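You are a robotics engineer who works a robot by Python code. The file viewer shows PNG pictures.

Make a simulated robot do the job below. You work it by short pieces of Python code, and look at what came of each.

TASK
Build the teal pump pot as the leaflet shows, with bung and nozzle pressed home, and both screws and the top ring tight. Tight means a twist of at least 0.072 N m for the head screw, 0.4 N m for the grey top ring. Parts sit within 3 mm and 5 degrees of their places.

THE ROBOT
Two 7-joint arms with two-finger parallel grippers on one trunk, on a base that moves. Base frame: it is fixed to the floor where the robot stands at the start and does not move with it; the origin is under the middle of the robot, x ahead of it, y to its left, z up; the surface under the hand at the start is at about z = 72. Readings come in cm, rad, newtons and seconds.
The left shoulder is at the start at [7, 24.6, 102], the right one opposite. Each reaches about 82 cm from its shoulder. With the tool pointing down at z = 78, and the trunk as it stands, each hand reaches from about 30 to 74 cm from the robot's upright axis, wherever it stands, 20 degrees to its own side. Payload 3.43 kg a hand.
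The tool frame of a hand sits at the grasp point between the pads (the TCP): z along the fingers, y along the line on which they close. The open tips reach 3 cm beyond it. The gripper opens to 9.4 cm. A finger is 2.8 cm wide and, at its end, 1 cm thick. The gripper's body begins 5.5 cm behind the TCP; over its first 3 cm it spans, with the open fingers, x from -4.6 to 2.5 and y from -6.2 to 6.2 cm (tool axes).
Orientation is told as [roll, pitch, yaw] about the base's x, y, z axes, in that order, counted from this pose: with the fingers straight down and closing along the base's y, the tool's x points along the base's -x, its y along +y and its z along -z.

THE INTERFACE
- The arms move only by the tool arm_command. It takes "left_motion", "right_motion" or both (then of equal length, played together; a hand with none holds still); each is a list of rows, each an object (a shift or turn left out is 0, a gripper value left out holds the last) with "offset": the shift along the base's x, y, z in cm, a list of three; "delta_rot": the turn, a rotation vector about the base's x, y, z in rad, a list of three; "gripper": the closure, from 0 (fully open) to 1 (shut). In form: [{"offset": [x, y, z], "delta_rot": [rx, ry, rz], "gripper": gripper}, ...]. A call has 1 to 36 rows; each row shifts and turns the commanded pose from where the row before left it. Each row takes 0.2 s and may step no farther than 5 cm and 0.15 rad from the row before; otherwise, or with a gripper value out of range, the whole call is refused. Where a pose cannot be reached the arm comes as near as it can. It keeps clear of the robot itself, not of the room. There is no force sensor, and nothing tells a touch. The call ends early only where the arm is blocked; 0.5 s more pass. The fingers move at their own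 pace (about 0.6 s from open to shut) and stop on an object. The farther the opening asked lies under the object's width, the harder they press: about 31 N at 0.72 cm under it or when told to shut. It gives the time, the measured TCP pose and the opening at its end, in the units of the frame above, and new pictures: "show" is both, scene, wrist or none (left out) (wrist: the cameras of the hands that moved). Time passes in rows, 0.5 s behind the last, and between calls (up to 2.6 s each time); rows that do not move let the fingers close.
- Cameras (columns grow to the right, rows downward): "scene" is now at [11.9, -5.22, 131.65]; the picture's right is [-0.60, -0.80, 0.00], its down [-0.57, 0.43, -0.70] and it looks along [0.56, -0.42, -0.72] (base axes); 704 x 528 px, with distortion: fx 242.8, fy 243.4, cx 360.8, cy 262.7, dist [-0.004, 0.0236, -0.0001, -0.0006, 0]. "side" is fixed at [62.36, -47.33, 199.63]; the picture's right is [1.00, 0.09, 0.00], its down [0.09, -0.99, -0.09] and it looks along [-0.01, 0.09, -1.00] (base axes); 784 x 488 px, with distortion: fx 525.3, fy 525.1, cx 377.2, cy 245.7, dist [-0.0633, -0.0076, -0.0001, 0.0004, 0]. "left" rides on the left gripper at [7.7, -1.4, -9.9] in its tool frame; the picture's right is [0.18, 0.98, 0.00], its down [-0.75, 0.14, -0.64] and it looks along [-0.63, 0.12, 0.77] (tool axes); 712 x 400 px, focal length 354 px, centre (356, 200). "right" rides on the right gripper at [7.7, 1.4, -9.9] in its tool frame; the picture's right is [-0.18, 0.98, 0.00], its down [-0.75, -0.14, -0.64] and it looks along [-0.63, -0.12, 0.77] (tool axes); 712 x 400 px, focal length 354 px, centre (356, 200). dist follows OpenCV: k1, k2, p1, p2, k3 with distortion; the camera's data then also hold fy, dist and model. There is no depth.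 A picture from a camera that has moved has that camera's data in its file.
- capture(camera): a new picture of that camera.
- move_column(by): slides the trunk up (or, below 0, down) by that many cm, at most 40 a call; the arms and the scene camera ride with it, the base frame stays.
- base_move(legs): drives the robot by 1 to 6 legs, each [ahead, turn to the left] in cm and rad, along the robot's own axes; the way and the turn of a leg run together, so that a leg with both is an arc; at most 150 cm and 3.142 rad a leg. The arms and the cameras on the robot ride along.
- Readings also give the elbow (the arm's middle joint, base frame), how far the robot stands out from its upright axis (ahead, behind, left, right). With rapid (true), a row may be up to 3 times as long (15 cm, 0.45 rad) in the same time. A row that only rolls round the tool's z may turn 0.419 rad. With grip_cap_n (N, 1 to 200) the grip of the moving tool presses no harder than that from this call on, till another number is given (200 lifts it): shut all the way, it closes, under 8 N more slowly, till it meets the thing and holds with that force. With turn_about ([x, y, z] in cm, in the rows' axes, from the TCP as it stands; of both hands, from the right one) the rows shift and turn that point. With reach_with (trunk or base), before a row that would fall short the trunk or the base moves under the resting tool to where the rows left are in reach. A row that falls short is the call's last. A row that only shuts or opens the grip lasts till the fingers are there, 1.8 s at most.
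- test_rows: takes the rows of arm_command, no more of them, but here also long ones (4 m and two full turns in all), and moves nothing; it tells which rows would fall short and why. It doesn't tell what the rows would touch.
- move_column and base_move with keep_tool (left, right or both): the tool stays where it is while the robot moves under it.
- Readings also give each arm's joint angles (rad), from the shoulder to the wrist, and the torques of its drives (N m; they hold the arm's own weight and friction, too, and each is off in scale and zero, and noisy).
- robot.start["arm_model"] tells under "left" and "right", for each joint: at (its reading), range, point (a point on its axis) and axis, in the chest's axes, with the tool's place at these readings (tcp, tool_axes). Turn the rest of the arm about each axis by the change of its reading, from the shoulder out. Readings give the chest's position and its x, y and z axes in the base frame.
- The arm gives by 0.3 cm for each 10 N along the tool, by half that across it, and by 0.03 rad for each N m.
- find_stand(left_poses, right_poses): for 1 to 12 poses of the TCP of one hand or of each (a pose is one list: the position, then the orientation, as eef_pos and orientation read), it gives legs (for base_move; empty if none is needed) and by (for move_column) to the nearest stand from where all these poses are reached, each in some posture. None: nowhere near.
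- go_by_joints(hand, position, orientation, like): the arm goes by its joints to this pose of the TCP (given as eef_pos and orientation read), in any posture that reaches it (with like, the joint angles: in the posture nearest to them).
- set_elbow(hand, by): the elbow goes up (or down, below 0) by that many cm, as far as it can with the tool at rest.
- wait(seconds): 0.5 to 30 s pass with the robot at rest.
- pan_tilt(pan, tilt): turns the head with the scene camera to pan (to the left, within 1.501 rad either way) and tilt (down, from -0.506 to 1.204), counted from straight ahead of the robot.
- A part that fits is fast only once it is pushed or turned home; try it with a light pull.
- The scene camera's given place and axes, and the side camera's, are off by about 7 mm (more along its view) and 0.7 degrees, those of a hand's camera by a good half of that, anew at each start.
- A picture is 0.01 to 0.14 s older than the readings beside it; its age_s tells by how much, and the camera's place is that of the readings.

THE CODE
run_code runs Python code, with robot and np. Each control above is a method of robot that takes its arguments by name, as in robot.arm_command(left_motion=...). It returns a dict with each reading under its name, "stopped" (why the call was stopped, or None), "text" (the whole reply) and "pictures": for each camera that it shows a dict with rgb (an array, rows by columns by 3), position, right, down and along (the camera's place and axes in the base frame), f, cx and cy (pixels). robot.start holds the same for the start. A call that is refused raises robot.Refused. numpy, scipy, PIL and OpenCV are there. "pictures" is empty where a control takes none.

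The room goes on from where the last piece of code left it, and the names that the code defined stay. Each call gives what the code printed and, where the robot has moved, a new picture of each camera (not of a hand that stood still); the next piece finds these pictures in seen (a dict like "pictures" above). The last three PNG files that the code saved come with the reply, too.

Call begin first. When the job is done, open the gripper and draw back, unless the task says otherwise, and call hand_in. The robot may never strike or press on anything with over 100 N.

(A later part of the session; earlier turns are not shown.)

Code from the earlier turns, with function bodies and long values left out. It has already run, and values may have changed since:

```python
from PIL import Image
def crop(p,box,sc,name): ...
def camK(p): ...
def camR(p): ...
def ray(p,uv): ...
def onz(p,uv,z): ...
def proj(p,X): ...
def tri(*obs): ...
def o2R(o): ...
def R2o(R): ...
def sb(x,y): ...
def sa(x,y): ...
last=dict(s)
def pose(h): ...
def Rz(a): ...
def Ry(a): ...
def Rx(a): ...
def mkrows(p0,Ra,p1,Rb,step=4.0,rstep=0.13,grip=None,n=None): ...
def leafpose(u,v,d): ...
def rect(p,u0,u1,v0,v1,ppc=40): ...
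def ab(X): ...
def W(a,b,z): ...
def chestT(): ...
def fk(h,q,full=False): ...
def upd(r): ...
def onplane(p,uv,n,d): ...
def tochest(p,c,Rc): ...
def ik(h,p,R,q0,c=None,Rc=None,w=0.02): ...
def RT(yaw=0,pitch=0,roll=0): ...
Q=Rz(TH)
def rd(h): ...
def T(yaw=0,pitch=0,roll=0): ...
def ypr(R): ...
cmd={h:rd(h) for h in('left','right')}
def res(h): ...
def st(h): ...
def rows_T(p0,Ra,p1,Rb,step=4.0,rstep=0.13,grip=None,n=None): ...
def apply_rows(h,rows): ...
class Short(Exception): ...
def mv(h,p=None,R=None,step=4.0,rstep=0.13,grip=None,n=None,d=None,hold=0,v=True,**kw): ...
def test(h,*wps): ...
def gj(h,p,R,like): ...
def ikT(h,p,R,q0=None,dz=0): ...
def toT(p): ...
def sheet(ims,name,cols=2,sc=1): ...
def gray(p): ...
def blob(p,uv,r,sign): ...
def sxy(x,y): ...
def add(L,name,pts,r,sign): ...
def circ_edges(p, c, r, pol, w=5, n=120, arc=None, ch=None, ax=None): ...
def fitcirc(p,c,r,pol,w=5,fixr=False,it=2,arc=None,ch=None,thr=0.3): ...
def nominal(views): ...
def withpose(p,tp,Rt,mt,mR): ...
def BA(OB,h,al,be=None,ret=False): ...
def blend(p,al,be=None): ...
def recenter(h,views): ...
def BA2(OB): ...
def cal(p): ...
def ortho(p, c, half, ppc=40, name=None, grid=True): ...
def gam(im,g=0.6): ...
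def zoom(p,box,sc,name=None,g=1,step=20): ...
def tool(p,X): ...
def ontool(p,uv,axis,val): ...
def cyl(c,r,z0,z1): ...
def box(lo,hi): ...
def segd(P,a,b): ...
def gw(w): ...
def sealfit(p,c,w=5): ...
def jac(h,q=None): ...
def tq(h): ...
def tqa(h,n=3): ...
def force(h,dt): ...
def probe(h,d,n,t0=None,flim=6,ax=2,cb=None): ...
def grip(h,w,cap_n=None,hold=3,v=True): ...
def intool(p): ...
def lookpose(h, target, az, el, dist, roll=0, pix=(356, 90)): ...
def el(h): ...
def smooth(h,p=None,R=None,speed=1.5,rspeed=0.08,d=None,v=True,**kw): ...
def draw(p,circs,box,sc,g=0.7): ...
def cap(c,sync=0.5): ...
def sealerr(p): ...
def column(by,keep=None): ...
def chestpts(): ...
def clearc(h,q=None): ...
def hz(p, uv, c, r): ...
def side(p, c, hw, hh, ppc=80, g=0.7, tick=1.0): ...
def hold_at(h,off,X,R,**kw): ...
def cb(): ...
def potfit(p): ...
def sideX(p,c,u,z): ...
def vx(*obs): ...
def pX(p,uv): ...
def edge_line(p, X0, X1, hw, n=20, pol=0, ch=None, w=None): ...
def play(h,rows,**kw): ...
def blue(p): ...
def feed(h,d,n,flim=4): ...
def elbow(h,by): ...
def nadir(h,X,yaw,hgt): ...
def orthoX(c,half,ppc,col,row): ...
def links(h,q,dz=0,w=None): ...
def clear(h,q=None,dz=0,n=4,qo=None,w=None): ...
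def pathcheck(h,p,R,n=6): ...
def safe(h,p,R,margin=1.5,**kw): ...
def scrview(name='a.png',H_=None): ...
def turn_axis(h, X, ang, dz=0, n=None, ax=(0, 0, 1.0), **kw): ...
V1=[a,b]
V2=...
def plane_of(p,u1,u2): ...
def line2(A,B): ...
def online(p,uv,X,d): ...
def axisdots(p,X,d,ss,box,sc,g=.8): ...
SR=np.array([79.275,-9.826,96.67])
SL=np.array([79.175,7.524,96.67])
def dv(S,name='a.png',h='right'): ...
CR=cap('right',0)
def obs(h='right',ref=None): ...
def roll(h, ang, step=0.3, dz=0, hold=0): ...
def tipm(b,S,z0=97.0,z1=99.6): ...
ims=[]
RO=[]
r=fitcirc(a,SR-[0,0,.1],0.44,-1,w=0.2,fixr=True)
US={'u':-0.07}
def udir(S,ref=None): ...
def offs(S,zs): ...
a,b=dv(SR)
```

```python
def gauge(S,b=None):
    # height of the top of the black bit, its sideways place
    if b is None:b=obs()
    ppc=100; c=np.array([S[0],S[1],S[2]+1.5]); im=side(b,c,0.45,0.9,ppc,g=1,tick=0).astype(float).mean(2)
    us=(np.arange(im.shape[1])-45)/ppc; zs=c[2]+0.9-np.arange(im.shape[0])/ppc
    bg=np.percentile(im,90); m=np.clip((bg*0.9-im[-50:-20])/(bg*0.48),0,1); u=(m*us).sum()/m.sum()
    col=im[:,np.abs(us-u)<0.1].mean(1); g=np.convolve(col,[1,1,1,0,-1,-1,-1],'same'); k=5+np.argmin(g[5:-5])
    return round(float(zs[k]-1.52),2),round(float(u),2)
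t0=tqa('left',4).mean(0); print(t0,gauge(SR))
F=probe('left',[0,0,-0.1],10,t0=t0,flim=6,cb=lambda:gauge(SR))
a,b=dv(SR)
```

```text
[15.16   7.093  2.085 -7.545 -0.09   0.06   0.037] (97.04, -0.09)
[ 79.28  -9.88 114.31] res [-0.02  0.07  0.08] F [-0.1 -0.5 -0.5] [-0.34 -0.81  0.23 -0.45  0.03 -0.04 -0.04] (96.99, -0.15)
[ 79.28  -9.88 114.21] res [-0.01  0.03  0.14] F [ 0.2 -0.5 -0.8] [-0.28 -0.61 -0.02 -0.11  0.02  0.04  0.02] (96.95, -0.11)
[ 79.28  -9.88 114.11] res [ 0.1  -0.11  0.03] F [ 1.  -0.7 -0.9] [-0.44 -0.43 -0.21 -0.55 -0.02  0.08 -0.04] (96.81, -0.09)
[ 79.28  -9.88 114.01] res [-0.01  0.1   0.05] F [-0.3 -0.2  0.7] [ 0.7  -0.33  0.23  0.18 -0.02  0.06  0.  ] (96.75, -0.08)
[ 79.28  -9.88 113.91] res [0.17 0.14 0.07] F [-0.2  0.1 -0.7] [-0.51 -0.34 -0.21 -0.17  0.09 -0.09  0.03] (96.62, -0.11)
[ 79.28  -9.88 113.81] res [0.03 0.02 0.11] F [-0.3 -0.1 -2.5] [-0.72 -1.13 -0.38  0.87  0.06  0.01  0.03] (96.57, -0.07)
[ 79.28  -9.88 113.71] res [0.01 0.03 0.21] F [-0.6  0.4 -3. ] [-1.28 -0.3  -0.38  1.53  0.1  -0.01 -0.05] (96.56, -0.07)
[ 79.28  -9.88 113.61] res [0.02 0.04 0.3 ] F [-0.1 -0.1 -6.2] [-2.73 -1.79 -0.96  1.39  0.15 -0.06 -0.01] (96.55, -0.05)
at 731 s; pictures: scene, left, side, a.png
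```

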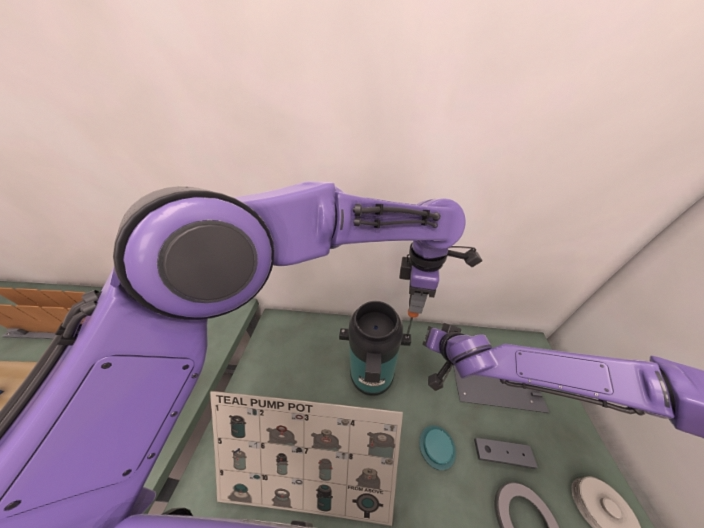

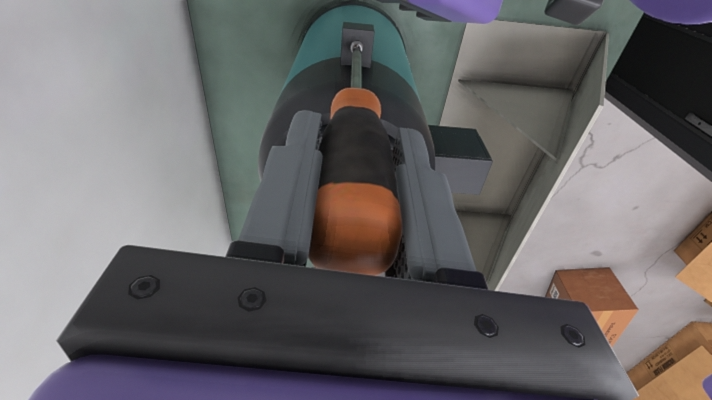

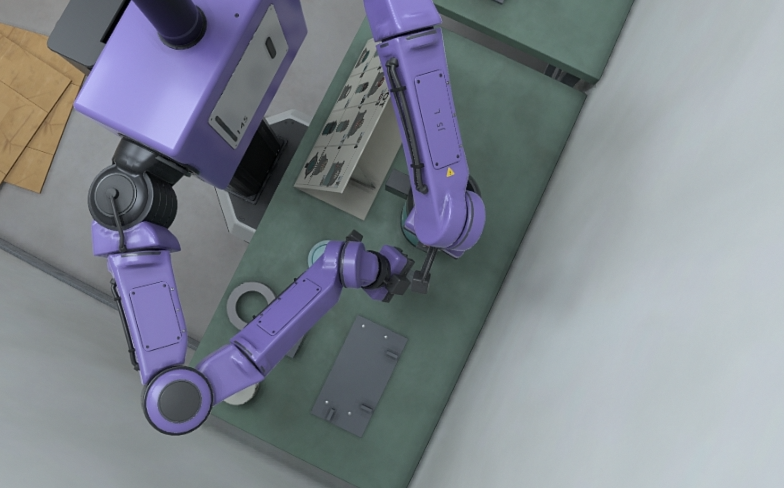

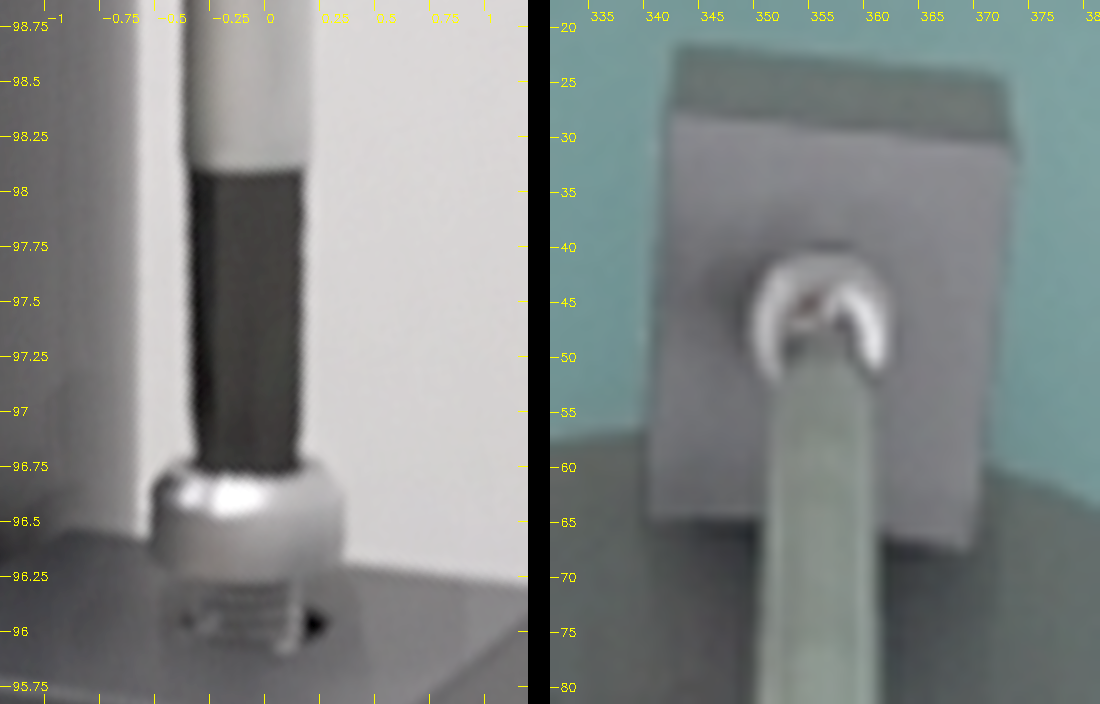

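```python
ims=[]
def rep(S,t0):
    b=obs(); F=force('left',tq('left')-t0); g=gauge(S,b)
    print('yaw %.2f q7 %.2f z %.2f'%(ypr(cmd['left'][1])[0],last['left_joint angles'][6],cmd['left'][0][2]),g,'F',np.round(F,1),'t7 %.3f'%tq('left')[6],'res',np.round(res('left')[0],2),np.round(res('left')[1][2],3))
    return b,F,g
for i in range(8):
    roll('left',-np.pi/16,step=0.1,dz=-0.005); b,F,g=rep(SR,t0); ims.append(side(b,SR+[0,0,.3],0.7,1.1,200,g=.7,tick=.25))
sheet(ims,'a.png',4)
```

```text
yaw 1.28 q7 2.57 z 113.60 (96.44, -0.06) F [-1.3 -0.3 -4.3] t7 -0.010 res [-0.06 -0.06  0.25] 0.002
yaw 1.09 q7 2.41 z 113.60 (96.45, -0.06) F [-2.5 -0.5 -2.8] t7 0.010 res [-0.02 -0.1   0.22] 0.001
yaw 0.89 q7 2.24 z 113.59 (96.44, -0.06) F [-1.4 -1.  -3. ] t7 -0.040 res [-0.05 -0.07  0.13] 0.002
yaw 0.69 q7 2.10 z 113.59 (96.45, -0.06) F [-1.6 -1.9 -4. ] t7 0.050 res [-0.1  -0.04  0.27] 0.007
yaw 0.50 q7 1.93 z 113.58 (96.43, -0.04) F [-2.2 -0.7 -2.4] t7 0.010 res [-0.02  0.01  0.16] 0.001
yaw 0.30 q7 1.76 z 113.58 (96.43, -0.05) F [-1.6 -0.8 -2. ] t7 -0.020 res [-0.09  0.    0.23] 0.005
yaw 0.10 q7 1.60 z 113.57 (96.42, -0.03) F [-2.3 -1.2 -1.2] t7 -0.020 res [-0.08 -0.04  0.24] -0.0
yaw -0.09 q7 1.44 z 113.57 (96.43, -0.04) F [-2.3 -2.1 -0.8] t7 0.050 res [-0.05 -0.03  0.23] 0.004
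at 738 s; pictures: scene, left, side, a.png
```

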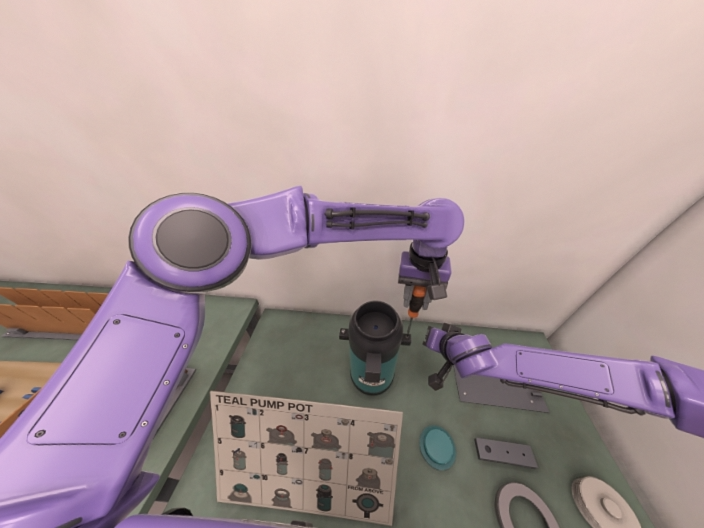

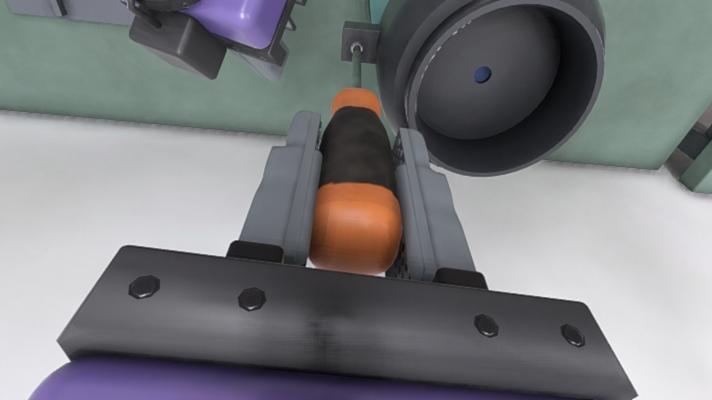

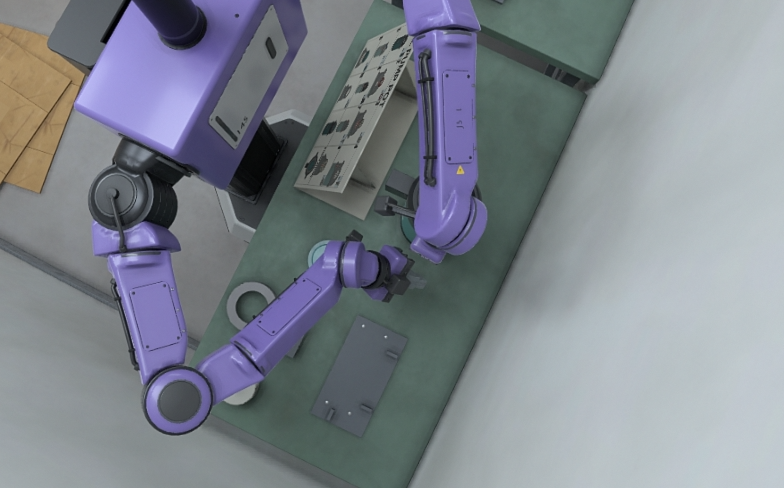

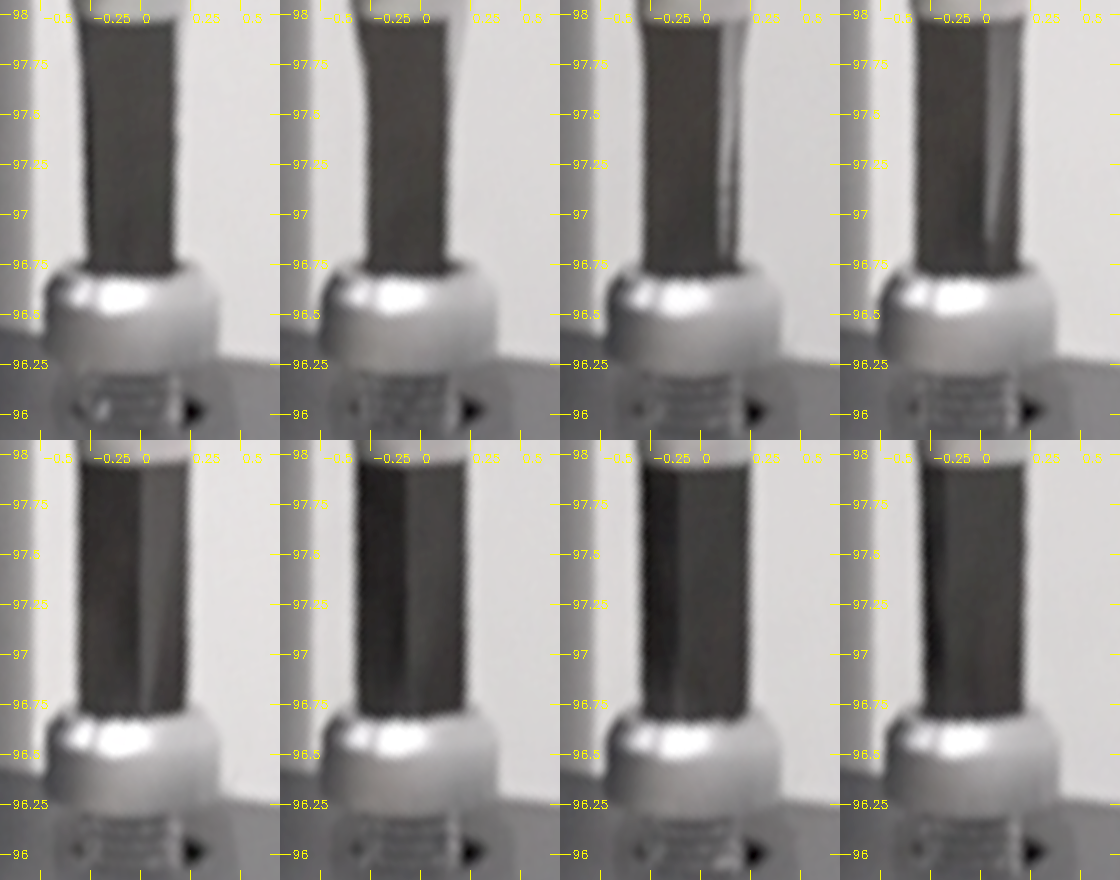

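```python
mv('left',d=[0,0,-0.12],v=False)
ims=[]
for i in range(6):
    roll('left',-np.pi/4,step=0.2,dz=-0.01); b,F,g=rep(SR,t0); ims.append(side(b,SR+[0,0,.3],0.7,1.1,200,g=.7,tick=.25))
    if g[0]>96.5 or abs(g[1]+0.06)>0.12: break
print(el('left'),clear('left'))
sheet(ims,'a.png',6)
```

```text
yaw -0.88 q7 0.79 z 113.44 (96.4, -0.0) F [-4.4 -3.1 -1. ] t7 0.030 res [-0.16 -0.    0.38] 0.005
yaw -1.66 q7 0.12 z 113.43 (96.4, -0.02) F [-5.6 -4.   0.9] t7 0.010 res [0.03 0.07 0.34] 0.002
yaw -2.45 q7 -0.56 z 113.42 (96.39, -0.02) F [-4.6 -6.   2.7] t7 0.010 res [0.05 0.07 0.34] 0.001
yaw 3.05 q7 -1.24 z 113.41 (96.37, -0.01) F [-5.  -6.2  3.2] t7 -0.020 res [0.06 0.08 0.34] 0.006
yaw 2.26 q7 -1.92 z 113.40 (96.41, -0.04) F [-4.7 -6.7  6. ] t7 -0.010 res [0.01 0.02 0.34] 0.0
yaw 1.48 q7 -2.60 z 113.39 (96.36, -0.03) F [-4.3 -8.9  6.1] t7 0.020 res [0.04 0.03 0.36] 0.001
[ 66.1  19.  122.1] [(5.7, 'f1', 'o_rail'), (6.7, 'f1', 'o_wrist'), (7.0, 'f2', 'o_rail'), (7.0, 'f1', 'o_hand')]
at 746 s; pictures: scene, left, side, a.png
```

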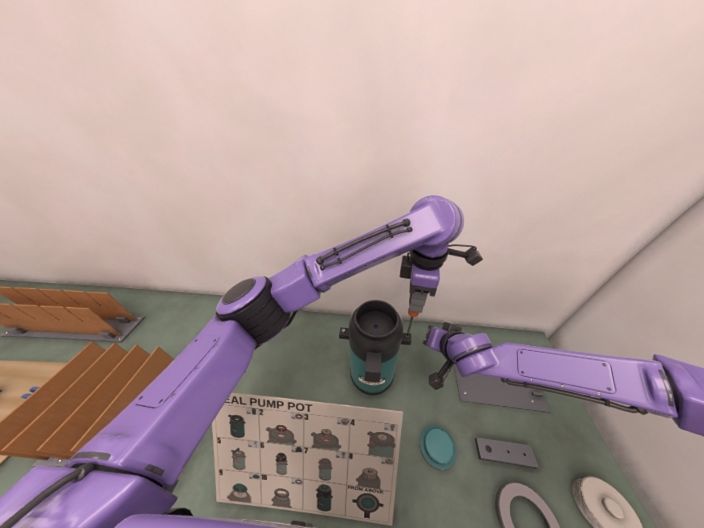

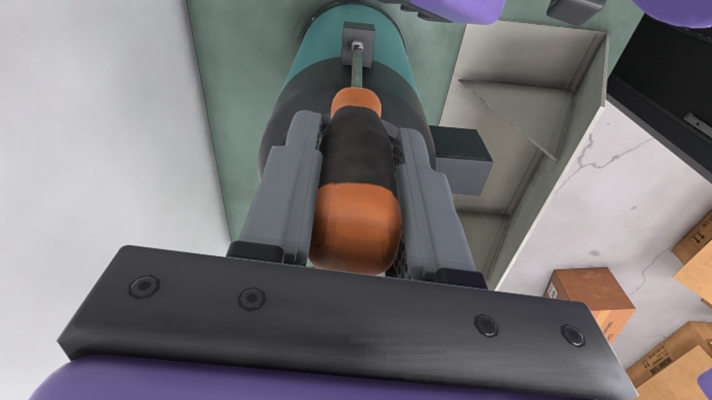

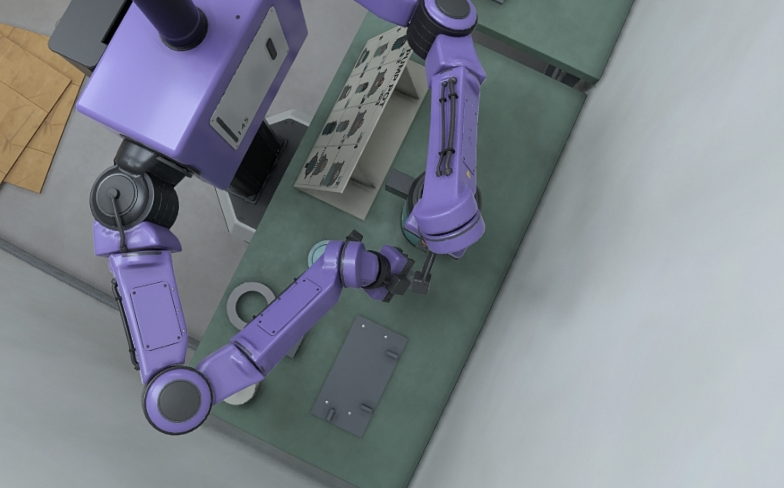

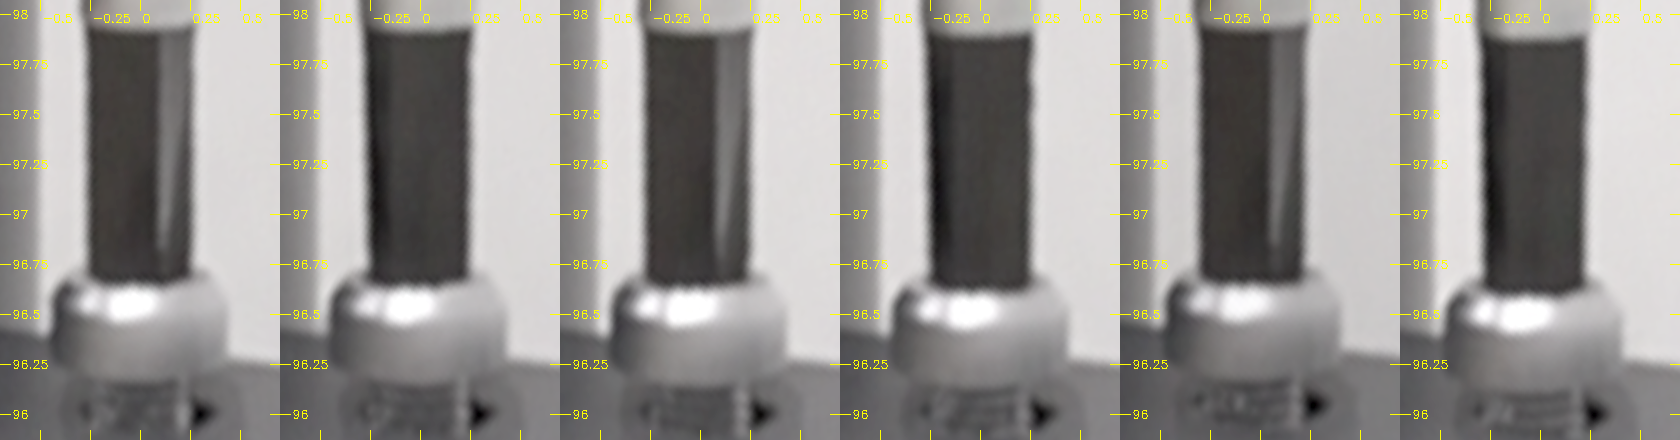

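```python
def rewind(S,zseat,ang=2*np.pi,comp=0.3):
    # zseat = gauge reading of the seated tip
    smooth('left',d=[0,0,1.05],speed=0.35,v=False)
    roll('left',ang,step=0.35,hold=1)
    zs=zseat+0.3
    for i in range(4):
        d,zt,a,b=offs(S,zs)
        if np.linalg.norm(d)<0.06: break
        assert np.linalg.norm(d)<0.5
        mv('left',d=d,hold=1,v=False)
    t0=tqa('left',2).mean(0)
    smooth('left',d=[0,0,zseat+0.1-zt],speed=0.3,v=False); print(gauge(S))
    smooth('left',d=[0,0,-0.1-comp],speed=0.15,v=False); b,F,g=rep(S,t0)
    return t0,g
def stroke(S,t0,n=8,ang=np.pi/4,zmax=None,tlim=0.1,name='a.png'):
    ims=[]; out=[]
    for i in range(n):
        roll('left',-ang,step=0.2,dz=-0.08*ang/(2*np.pi)); b,F,g=rep(S,t0); ims.append(side(b,S+[0,0,.1],0.7,1.1,160,g=.7,tick=.25)); out.append(g)
        if (zmax and g[0]>zmax) or abs(g[1]-US['u'])>0.14 or abs(tq('left')[6])>tlim: print('stop'); break
    sheet(ims,name,8); return out
t0,g=rewind(SR,96.36)
if g[0]<96.52: o=stroke(SR,t0,zmax=96.44)
```

```text
tip z 97.20 du -0.038 dy 0.036 (w 10.9 px) -> d [-0.039  0.024]
(96.55, 0.01)
yaw 1.48 q7 2.73 z 113.30 (96.36, -0.04) F [ 1.  -0.4 -7.7] t7 -0.010 res [ 0.12 -0.05  0.43] -0.001
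yaw 0.69 q7 2.09 z 113.29 (96.33, -0.02) F [-0.5 -0.9 -5.8] t7 0.060 res [ 0.11 -0.06  0.43] 0.003
yaw -0.09 q7 1.46 z 113.28 (96.34, -0.02) F [-2.6 -1.2 -4.1] t7 0.040 res [-0.02 -0.05  0.4 ] 0.006
yaw -0.88 q7 0.79 z 113.27 (96.32, -0.03) F [-2.6 -2.2 -2.6] t7 0.040 res [ 0.   -0.03  0.4 ] 0.007
yaw -1.66 q7 0.12 z 113.26 (96.31, -0.02) F [-3.7 -2.6 -0.8] t7 0.040 res [ 0.   -0.02  0.4 ] 0.004
yaw -2.45 q7 -0.56 z 113.25 (96.3, -0.0) F [-4.2 -4.9  3. ] t7 -0.020 res [-0.18  0.07  0.39] 0.003
yaw 3.05 q7 -1.24 z 113.24 (96.27, -0.01) F [-5.5 -4.2  3.3] t7 0.020 res [-0.18  0.09  0.39] 0.005
yaw 2.26 q7 -1.91 z 113.23 (96.28, -0.04) F [-4.6 -7.5  4.8] t7 0.040 res [-0.14  0.1   0.39] 0.004
yaw 1.48 q7 -2.59 z 113.22 (96.28, -0.03) F [-4.8 -8.1  6.6] t7 0.050 res [-0.05  0.11  0.52] 0.0
at 765 s; pictures: scene, side, a.png
```

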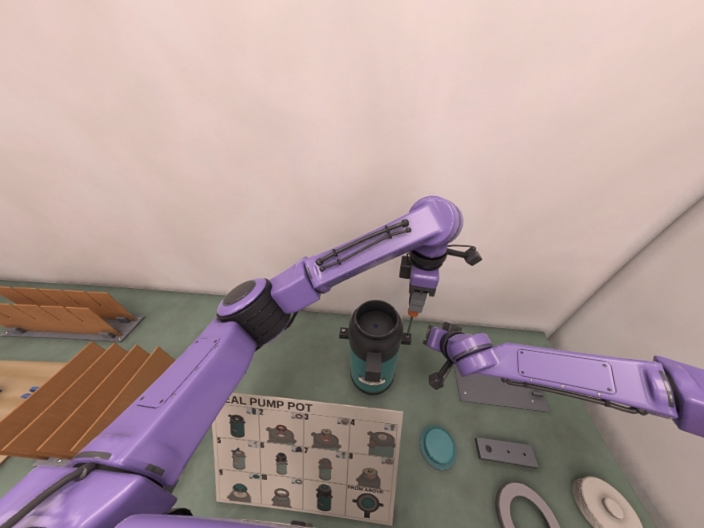

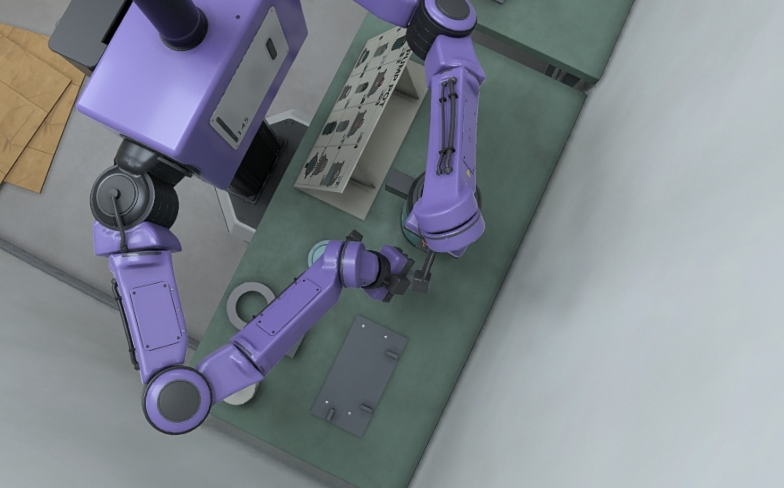

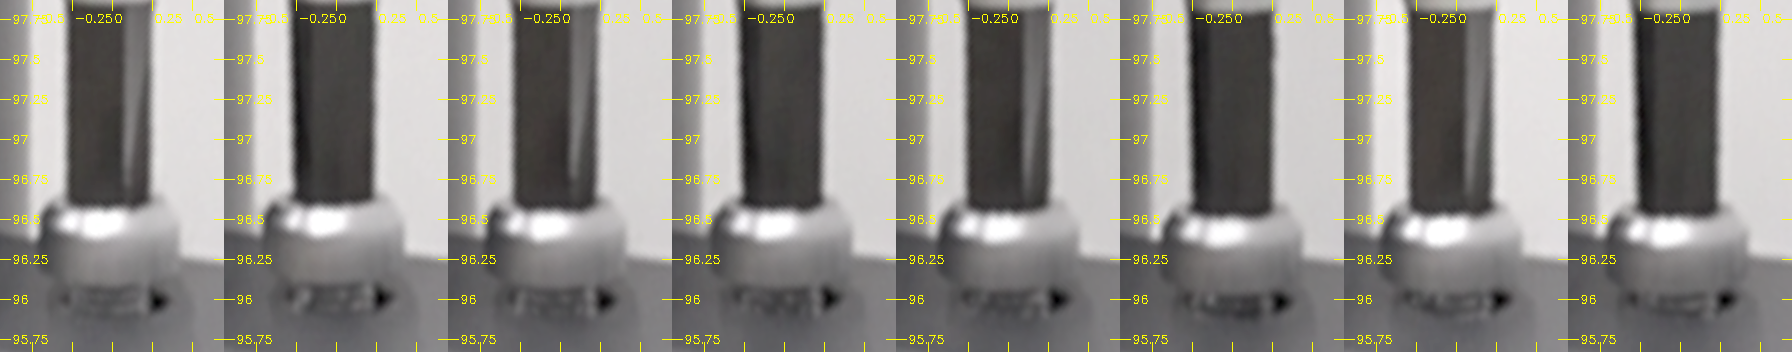

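```python
US['u']=-0.04
t0,g=rewind(SR,96.28)
if g[0]<96.44: o=stroke(SR,t0,n=12,ang=np.pi/6,zmax=96.36)
b=obs(); Image.fromarray(side(b,SR-[0,0,.5],0.9,0.7,500,g=.7,tick=.1)).save('b.png')
```

```text
tip z 97.10 du -0.029 dy 0.092 (w 11.2 px) -> d [-0.091 -0.011]
tip z 97.04 du 0.014 dy 0.057 (w 10.9 px) -> d [-0.054 -0.041]
tip z 97.02 du 0.018 dy 0.005 (w 11.2 px) -> d [-0.003 -0.021]
(96.49, 0.04)
yaw 1.48 q7 2.72 z 113.23 (96.28, -0.02) F [-1.1 -1.2 -5.1] t7 -0.020 res [-0.04 -0.08  0.48] 0.002
yaw 0.95 q7 2.31 z 113.22 (96.27, -0.06) F [-2.1 -1.2 -5. ] t7 0.010 res [ 0.04 -0.07  0.5 ] 0.009
yaw 0.43 q7 1.88 z 113.21 (96.25, -0.0) F [-0.7 -3.7 -4.8] t7 -0.040 res [-0.06  0.09  0.46] 0.005
yaw -0.09 q7 1.45 z 113.21 (96.24, -0.01) F [-3.5 -4.1 -2.1] t7 0.010 res [-0.09  0.11  0.45] 0.007
yaw -0.62 q7 1.02 z 113.20 (96.25, -0.03) F [-3.7 -3.9 -1.8] t7 -0.010 res [-0.04  0.08  0.45] 0.004
yaw -1.14 q7 0.57 z 113.19 (96.25, -0.07) F [-5.8 -3.2  1.8] t7 0.010 res [-0.03  0.11  0.37] 0.008
yaw -1.66 q7 0.13 z 113.19 (96.24, -0.01) F [-5.8 -4.5  0.3] t7 -0.030 res [-0.08  0.07  0.4 ] 0.002
yaw -2.19 q7 -0.33 z 113.18 (96.21, -0.02) F [-5.7 -4.6  3.2] t7 -0.030 res [-0.13  0.07  0.4 ] 0.002
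yaw -2.71 q7 -0.78 z 113.17 (96.22, 0.0) F [-5.6 -6.7  5. ] t7 -0.020 res [-0.04  0.09  0.51] 0.001
yaw 3.05 q7 -1.23 z 113.17 (96.2, -0.03) F [-4.9 -7.1  6.3] t7 -0.050 res [0.05 0.04 0.38] 0.004
yaw 2.53 q7 -1.69 z 113.16 (96.2, -0.03) F [-5.8 -8.9  4.1] t7 -0.010 res [0.08 0.04 0.38] 0.008
yaw 2.00 q7 -2.13 z 113.15 (96.2, -0.09) F [-4.2 -9.2  6.4] t7 -0.020 res [-0.01  0.09  0.44] 0.007
yaw 1.48 q7 -2.57 z 113.15 (96.23, -0.05) F [-4.2 -9.7  8. ] t7 0.030 res [-0.02  0.08  0.43] 0.003
at 787 s; pictures: scene, side, a.png, b.png
```

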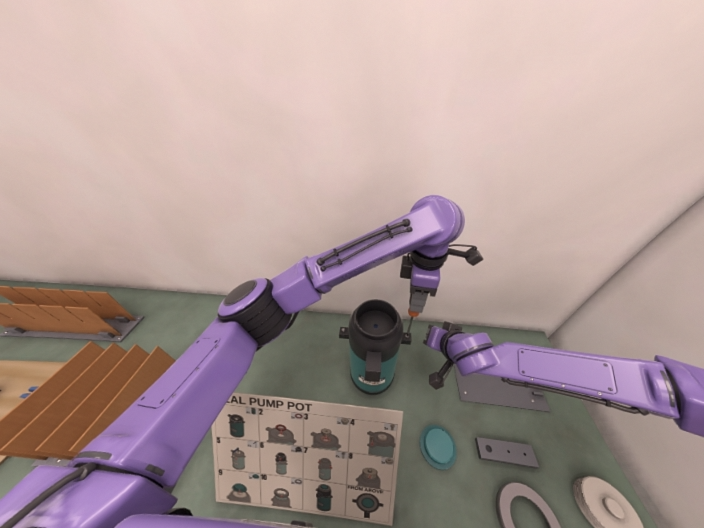

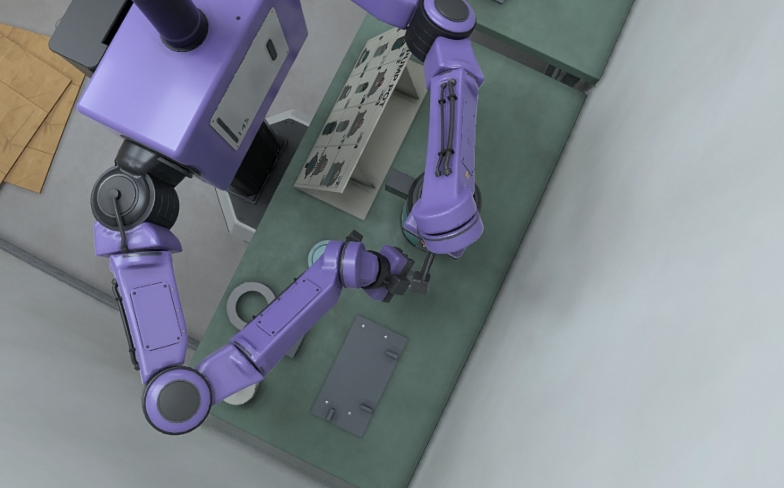

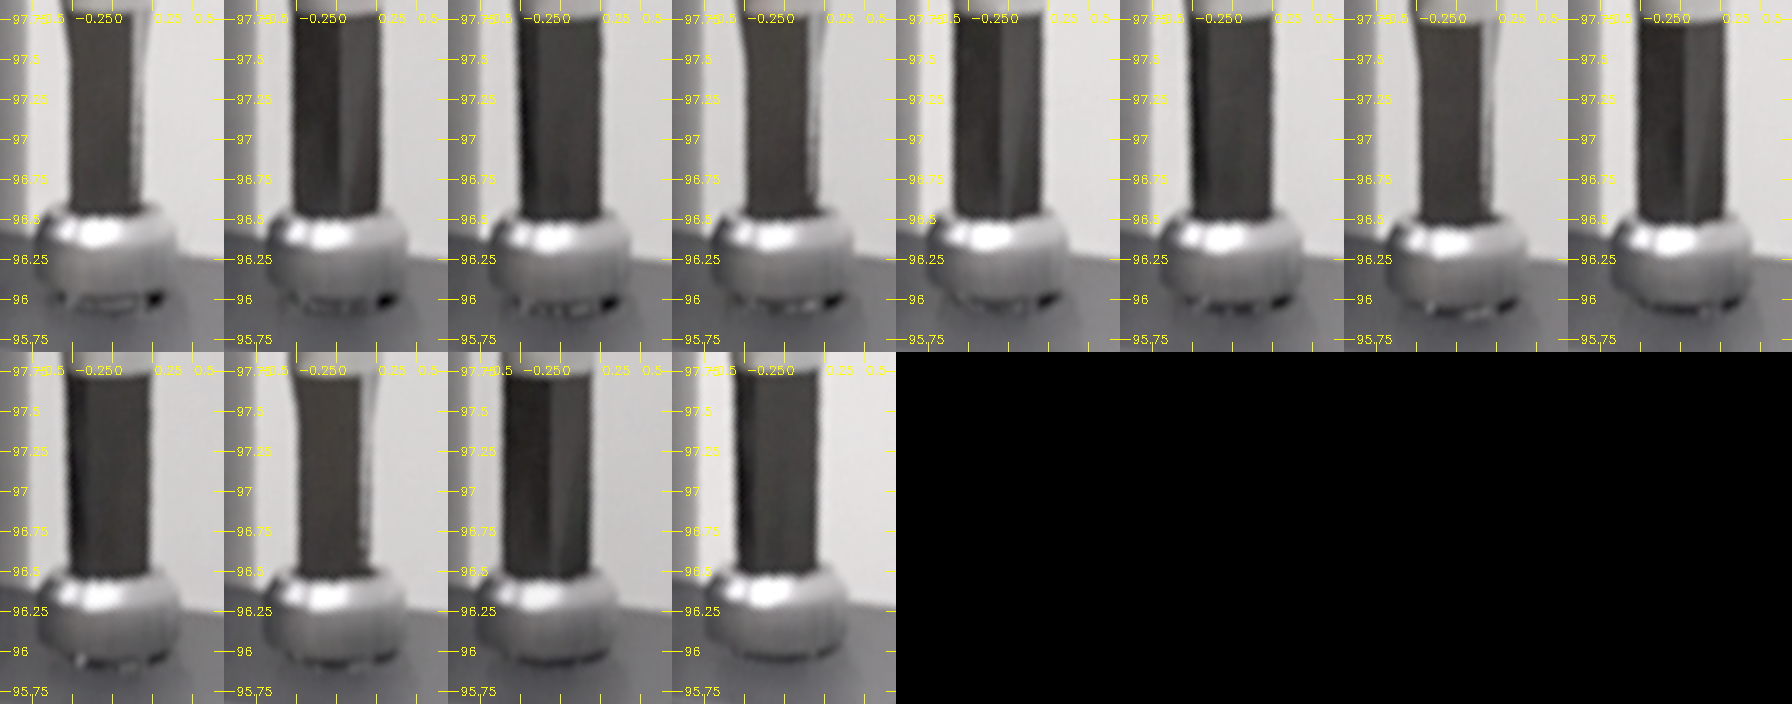

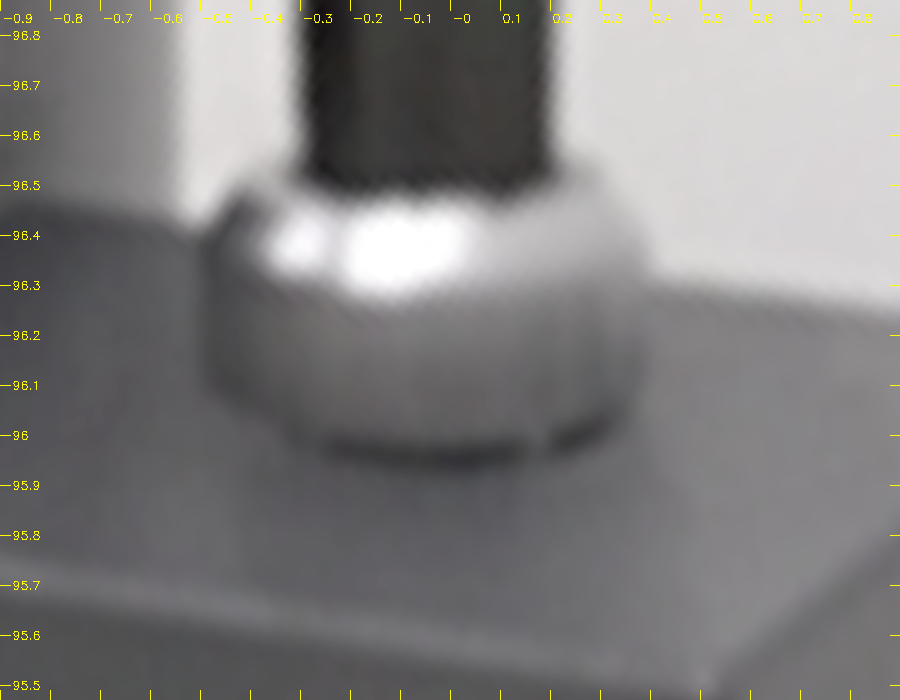

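```python
US['u']=-0.05
t0,g=rewind(SR,96.21,comp=0.33)
def t7(h='left',n=3): return tqa(h,n)[:,6].mean()
def fine(S,n,ang=0.2,tlim=0.1,zmax=None,nr=3,name='a.png',every=1):
    ims=[]; out=[]
    for i in range(n):
        roll('left',-ang,step=0.1,dz=-0.08*ang/(2*np.pi)); t=t7('left',nr); b=obs(); g=gauge(S,b)
        print('yaw %.2f q7 %.3f'%(ypr(cmd['left'][1])[0],last['left_joint angles'][6]),g,'t7 %.3f'%t,'res',np.round(res('left')[0],2),np.round(res('left')[1][2],3))
        out.append(t); ims.append(side(b,S+[0,0,.1],0.7,1.1,160,g=.7,tick=.25))
        if (zmax and g[0]>zmax) or abs(g[1]-US['u'])>0.14 or abs(t)>tlim or last['left_joint angles'][6]<-2.6: print('stop'); break
    sheet(ims[-16:],name,8); return out
if g[0]<96.36: o=fine(SR,28,zmax=96.3,tlim=0.07)
```

```text
tip z 97.04 du 0.041 dy -0.128 (w 10.8 px) -> d [0.127 0.014]
tip z 97.13 du -0.035 dy 0.155 (w 6.6 px) -> d [-0.153 -0.033]
tip z 97.03 du 0.024 dy -0.181 (w 10.9 px) -> d [0.176 0.056]
tip z 97.12 du 0.047 dy -0.064 (w 11.3 px) -> d [ 0.067 -0.021]
(96.32, -0.02)
yaw 1.48 q7 2.72 z 112.96 (96.19, -0.02) F [ 2.9 -0.9 -7.3] t7 -0.010 res [-0.07 -0.01  0.57] 0.0
yaw 1.28 q7 2.557 (96.18, -0.03) t7 0.030 res [-0.11 -0.01  0.58] 0.006
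yaw 1.08 q7 2.402 (96.17, -0.03) t7 0.037 res [-0.06 -0.03  0.68] 0.003
yaw 0.88 q7 2.234 (96.18, -0.03) t7 0.030 res [-0.06 -0.03  0.67] 0.003
yaw 0.68 q7 2.058 (96.17, -0.01) t7 0.037 res [-0.05  0.11  0.66] -0.001
yaw 0.48 q7 1.909 (96.17, -0.02) t7 0.070 res [-0.1   0.13  0.56] 0.004
yaw 0.28 q7 1.738 (96.16, -0.0) t7 0.023 res [-0.11 -0.01  0.62] 0.004
yaw 0.08 q7 1.580 (96.17, -0.01) t7 0.030 res [-0.05 -0.02  0.61] 0.001
yaw -0.12 q7 1.407 (96.18, -0.03) t7 0.017 res [0.11 0.05 0.59] 0.007
yaw -0.32 q7 1.253 (96.18, -0.05) t7 -0.000 res [0.06 0.07 0.6 ] 0.005
yaw -0.52 q7 1.077 (96.17, -0.05) t7 0.007 res [-0.06  0.01  0.64] 0.002
yaw -0.72 q7 0.904 (96.17, -0.04) t7 0.020 res [-0.17 -0.07  0.6 ] 0.005
yaw -0.92 q7 0.742 (96.17, -0.04) t7 0.027 res [-0.17 -0.05  0.6 ] 0.006
yaw -1.12 q7 0.576 (96.16, -0.03) t7 0.037 res [0.01 0.09 0.57] 0.001
yaw -1.32 q7 0.403 (96.15, -0.02) t7 0.017 res [-0.05 -0.02  0.64] 0.004
yaw -1.52 q7 0.237 (96.15, -0.02) t7 -0.007 res [-0.14  0.08  0.69] 0.005
yaw -1.72 q7 0.054 (96.14, -0.02) t7 0.033 res [-0.17  0.07  0.69] 0.0
yaw -1.92 q7 -0.112 (96.14, -0.02) t7 0.030 res [-0.05 -0.06  0.63] 0.002
yaw -2.12 q7 -0.274 (96.13, -0.03) t7 0.023 res [-0.05 -0.07  0.62] 0.004
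yaw -2.32 q7 -0.457 (96.13, -0.0) t7 0.043 res [-0.11  0.06  0.57] 0.005
yaw -2.52 q7 -0.627 (96.13, -0.0) t7 0.020 res [-0.14  0.05  0.57] 0.003
yaw -2.72 q7 -0.798 (96.13, -0.02) t7 0.043 res [-0.08  0.02  0.66] 0.003
yaw -2.92 q7 -0.976 (96.14, -0.03) t7 0.003 res [-0.06 -0.01  0.65] 0.003
yaw -3.12 q7 -1.138 (96.13, -0.03) t7 0.040 res [-0.11 -0.01  0.65] 0.005
yaw 2.96 q7 -1.326 (96.13, -0.02) t7 -0.010 res [-0.12  0.02  0.65] 0.0
yaw 2.76 q7 -1.489 (96.13, -0.04) t7 0.023 res [-0.1  -0.02  0.66] 0.002
yaw 2.56 q7 -1.670 (96.13, -0.04) t7 0.033 res [-0.1  -0.04  0.65] 0.001
yaw 2.36 q7 -1.838 (96.13, -0.02) t7 0.047 res [-0.11 -0.06  0.66] 0.002
yaw 2.16 q7 -2.019 (96.12, -0.02) t7 0.040 res [-0.04 -0.15  0.69] 0.001
at 849 s; pictures: scene, left, side, a.png
```

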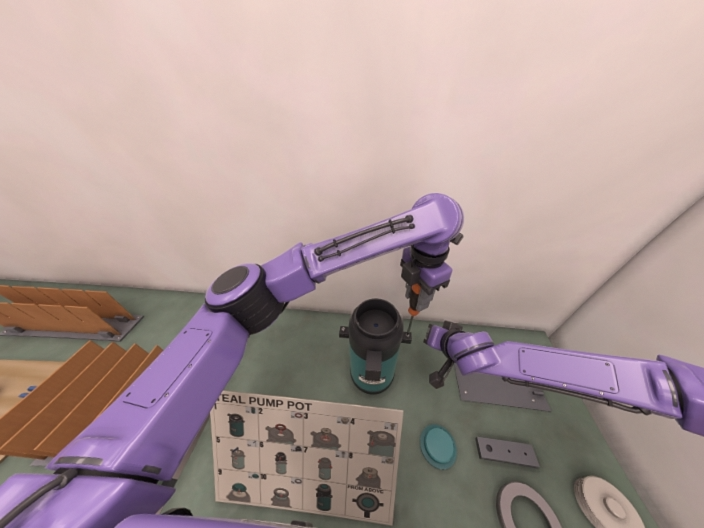

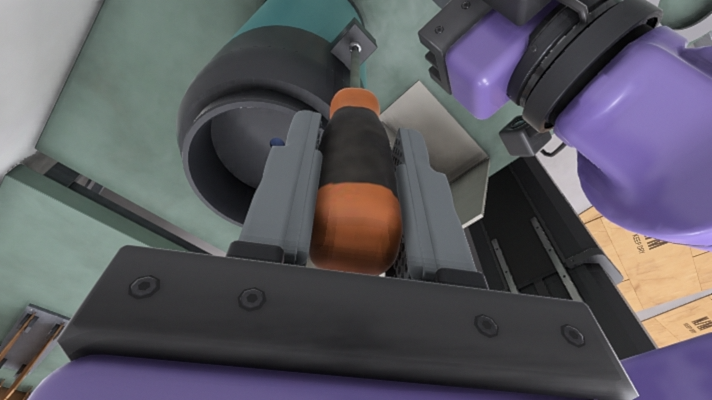

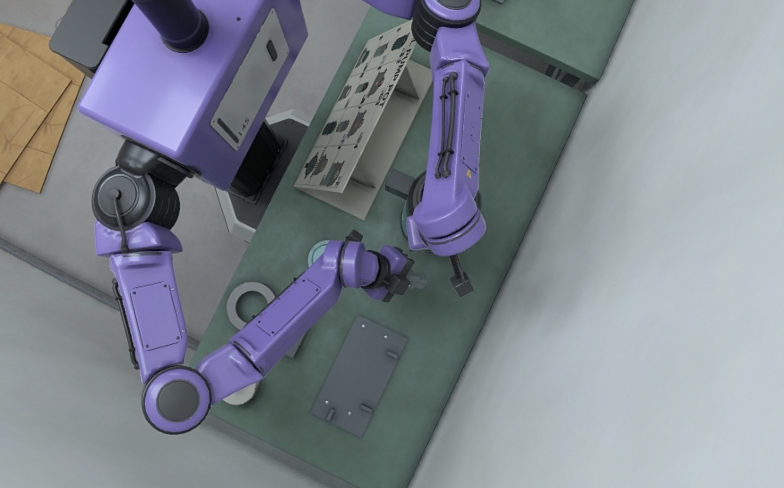

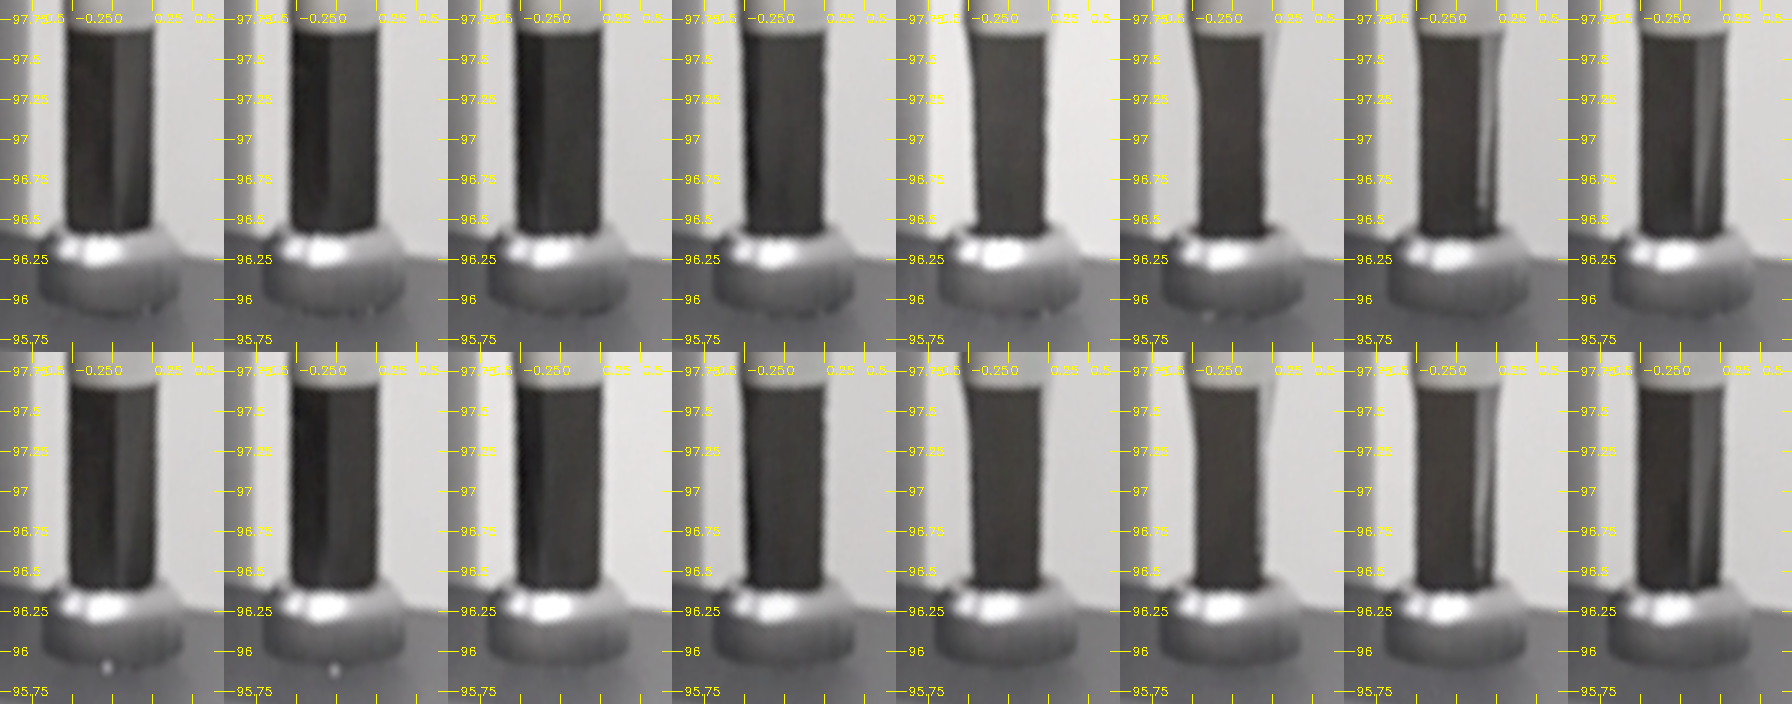

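```python
o=fine(SR,4,ang=0.17,zmax=96.25,tlim=0.09,nr=5)
b=obs(); Image.fromarray(side(b,SR-[0,0,.8],2.2,1.3,300,g=.6,tick=.25)).save('b.png')
```

```text
yaw 1.99 q7 -2.162 (96.12, -0.03) t7 0.010 res [-0.07 -0.01  0.61] 0.003
yaw 1.82 q7 -2.300 (96.11, -0.02) t7 0.046 res [ 0.01 -0.05  0.68] 0.001
yaw 1.65 q7 -2.447 (96.11, -0.01) t7 0.050 res [0.01 0.09 0.65] 0.007
yaw 1.48 q7 -2.595 (96.1, -0.01) t7 0.024 res [-0.16 -0.11  0.5 ] 0.005
at 861 s; pictures: scene, left, side, a.png, b.png
```

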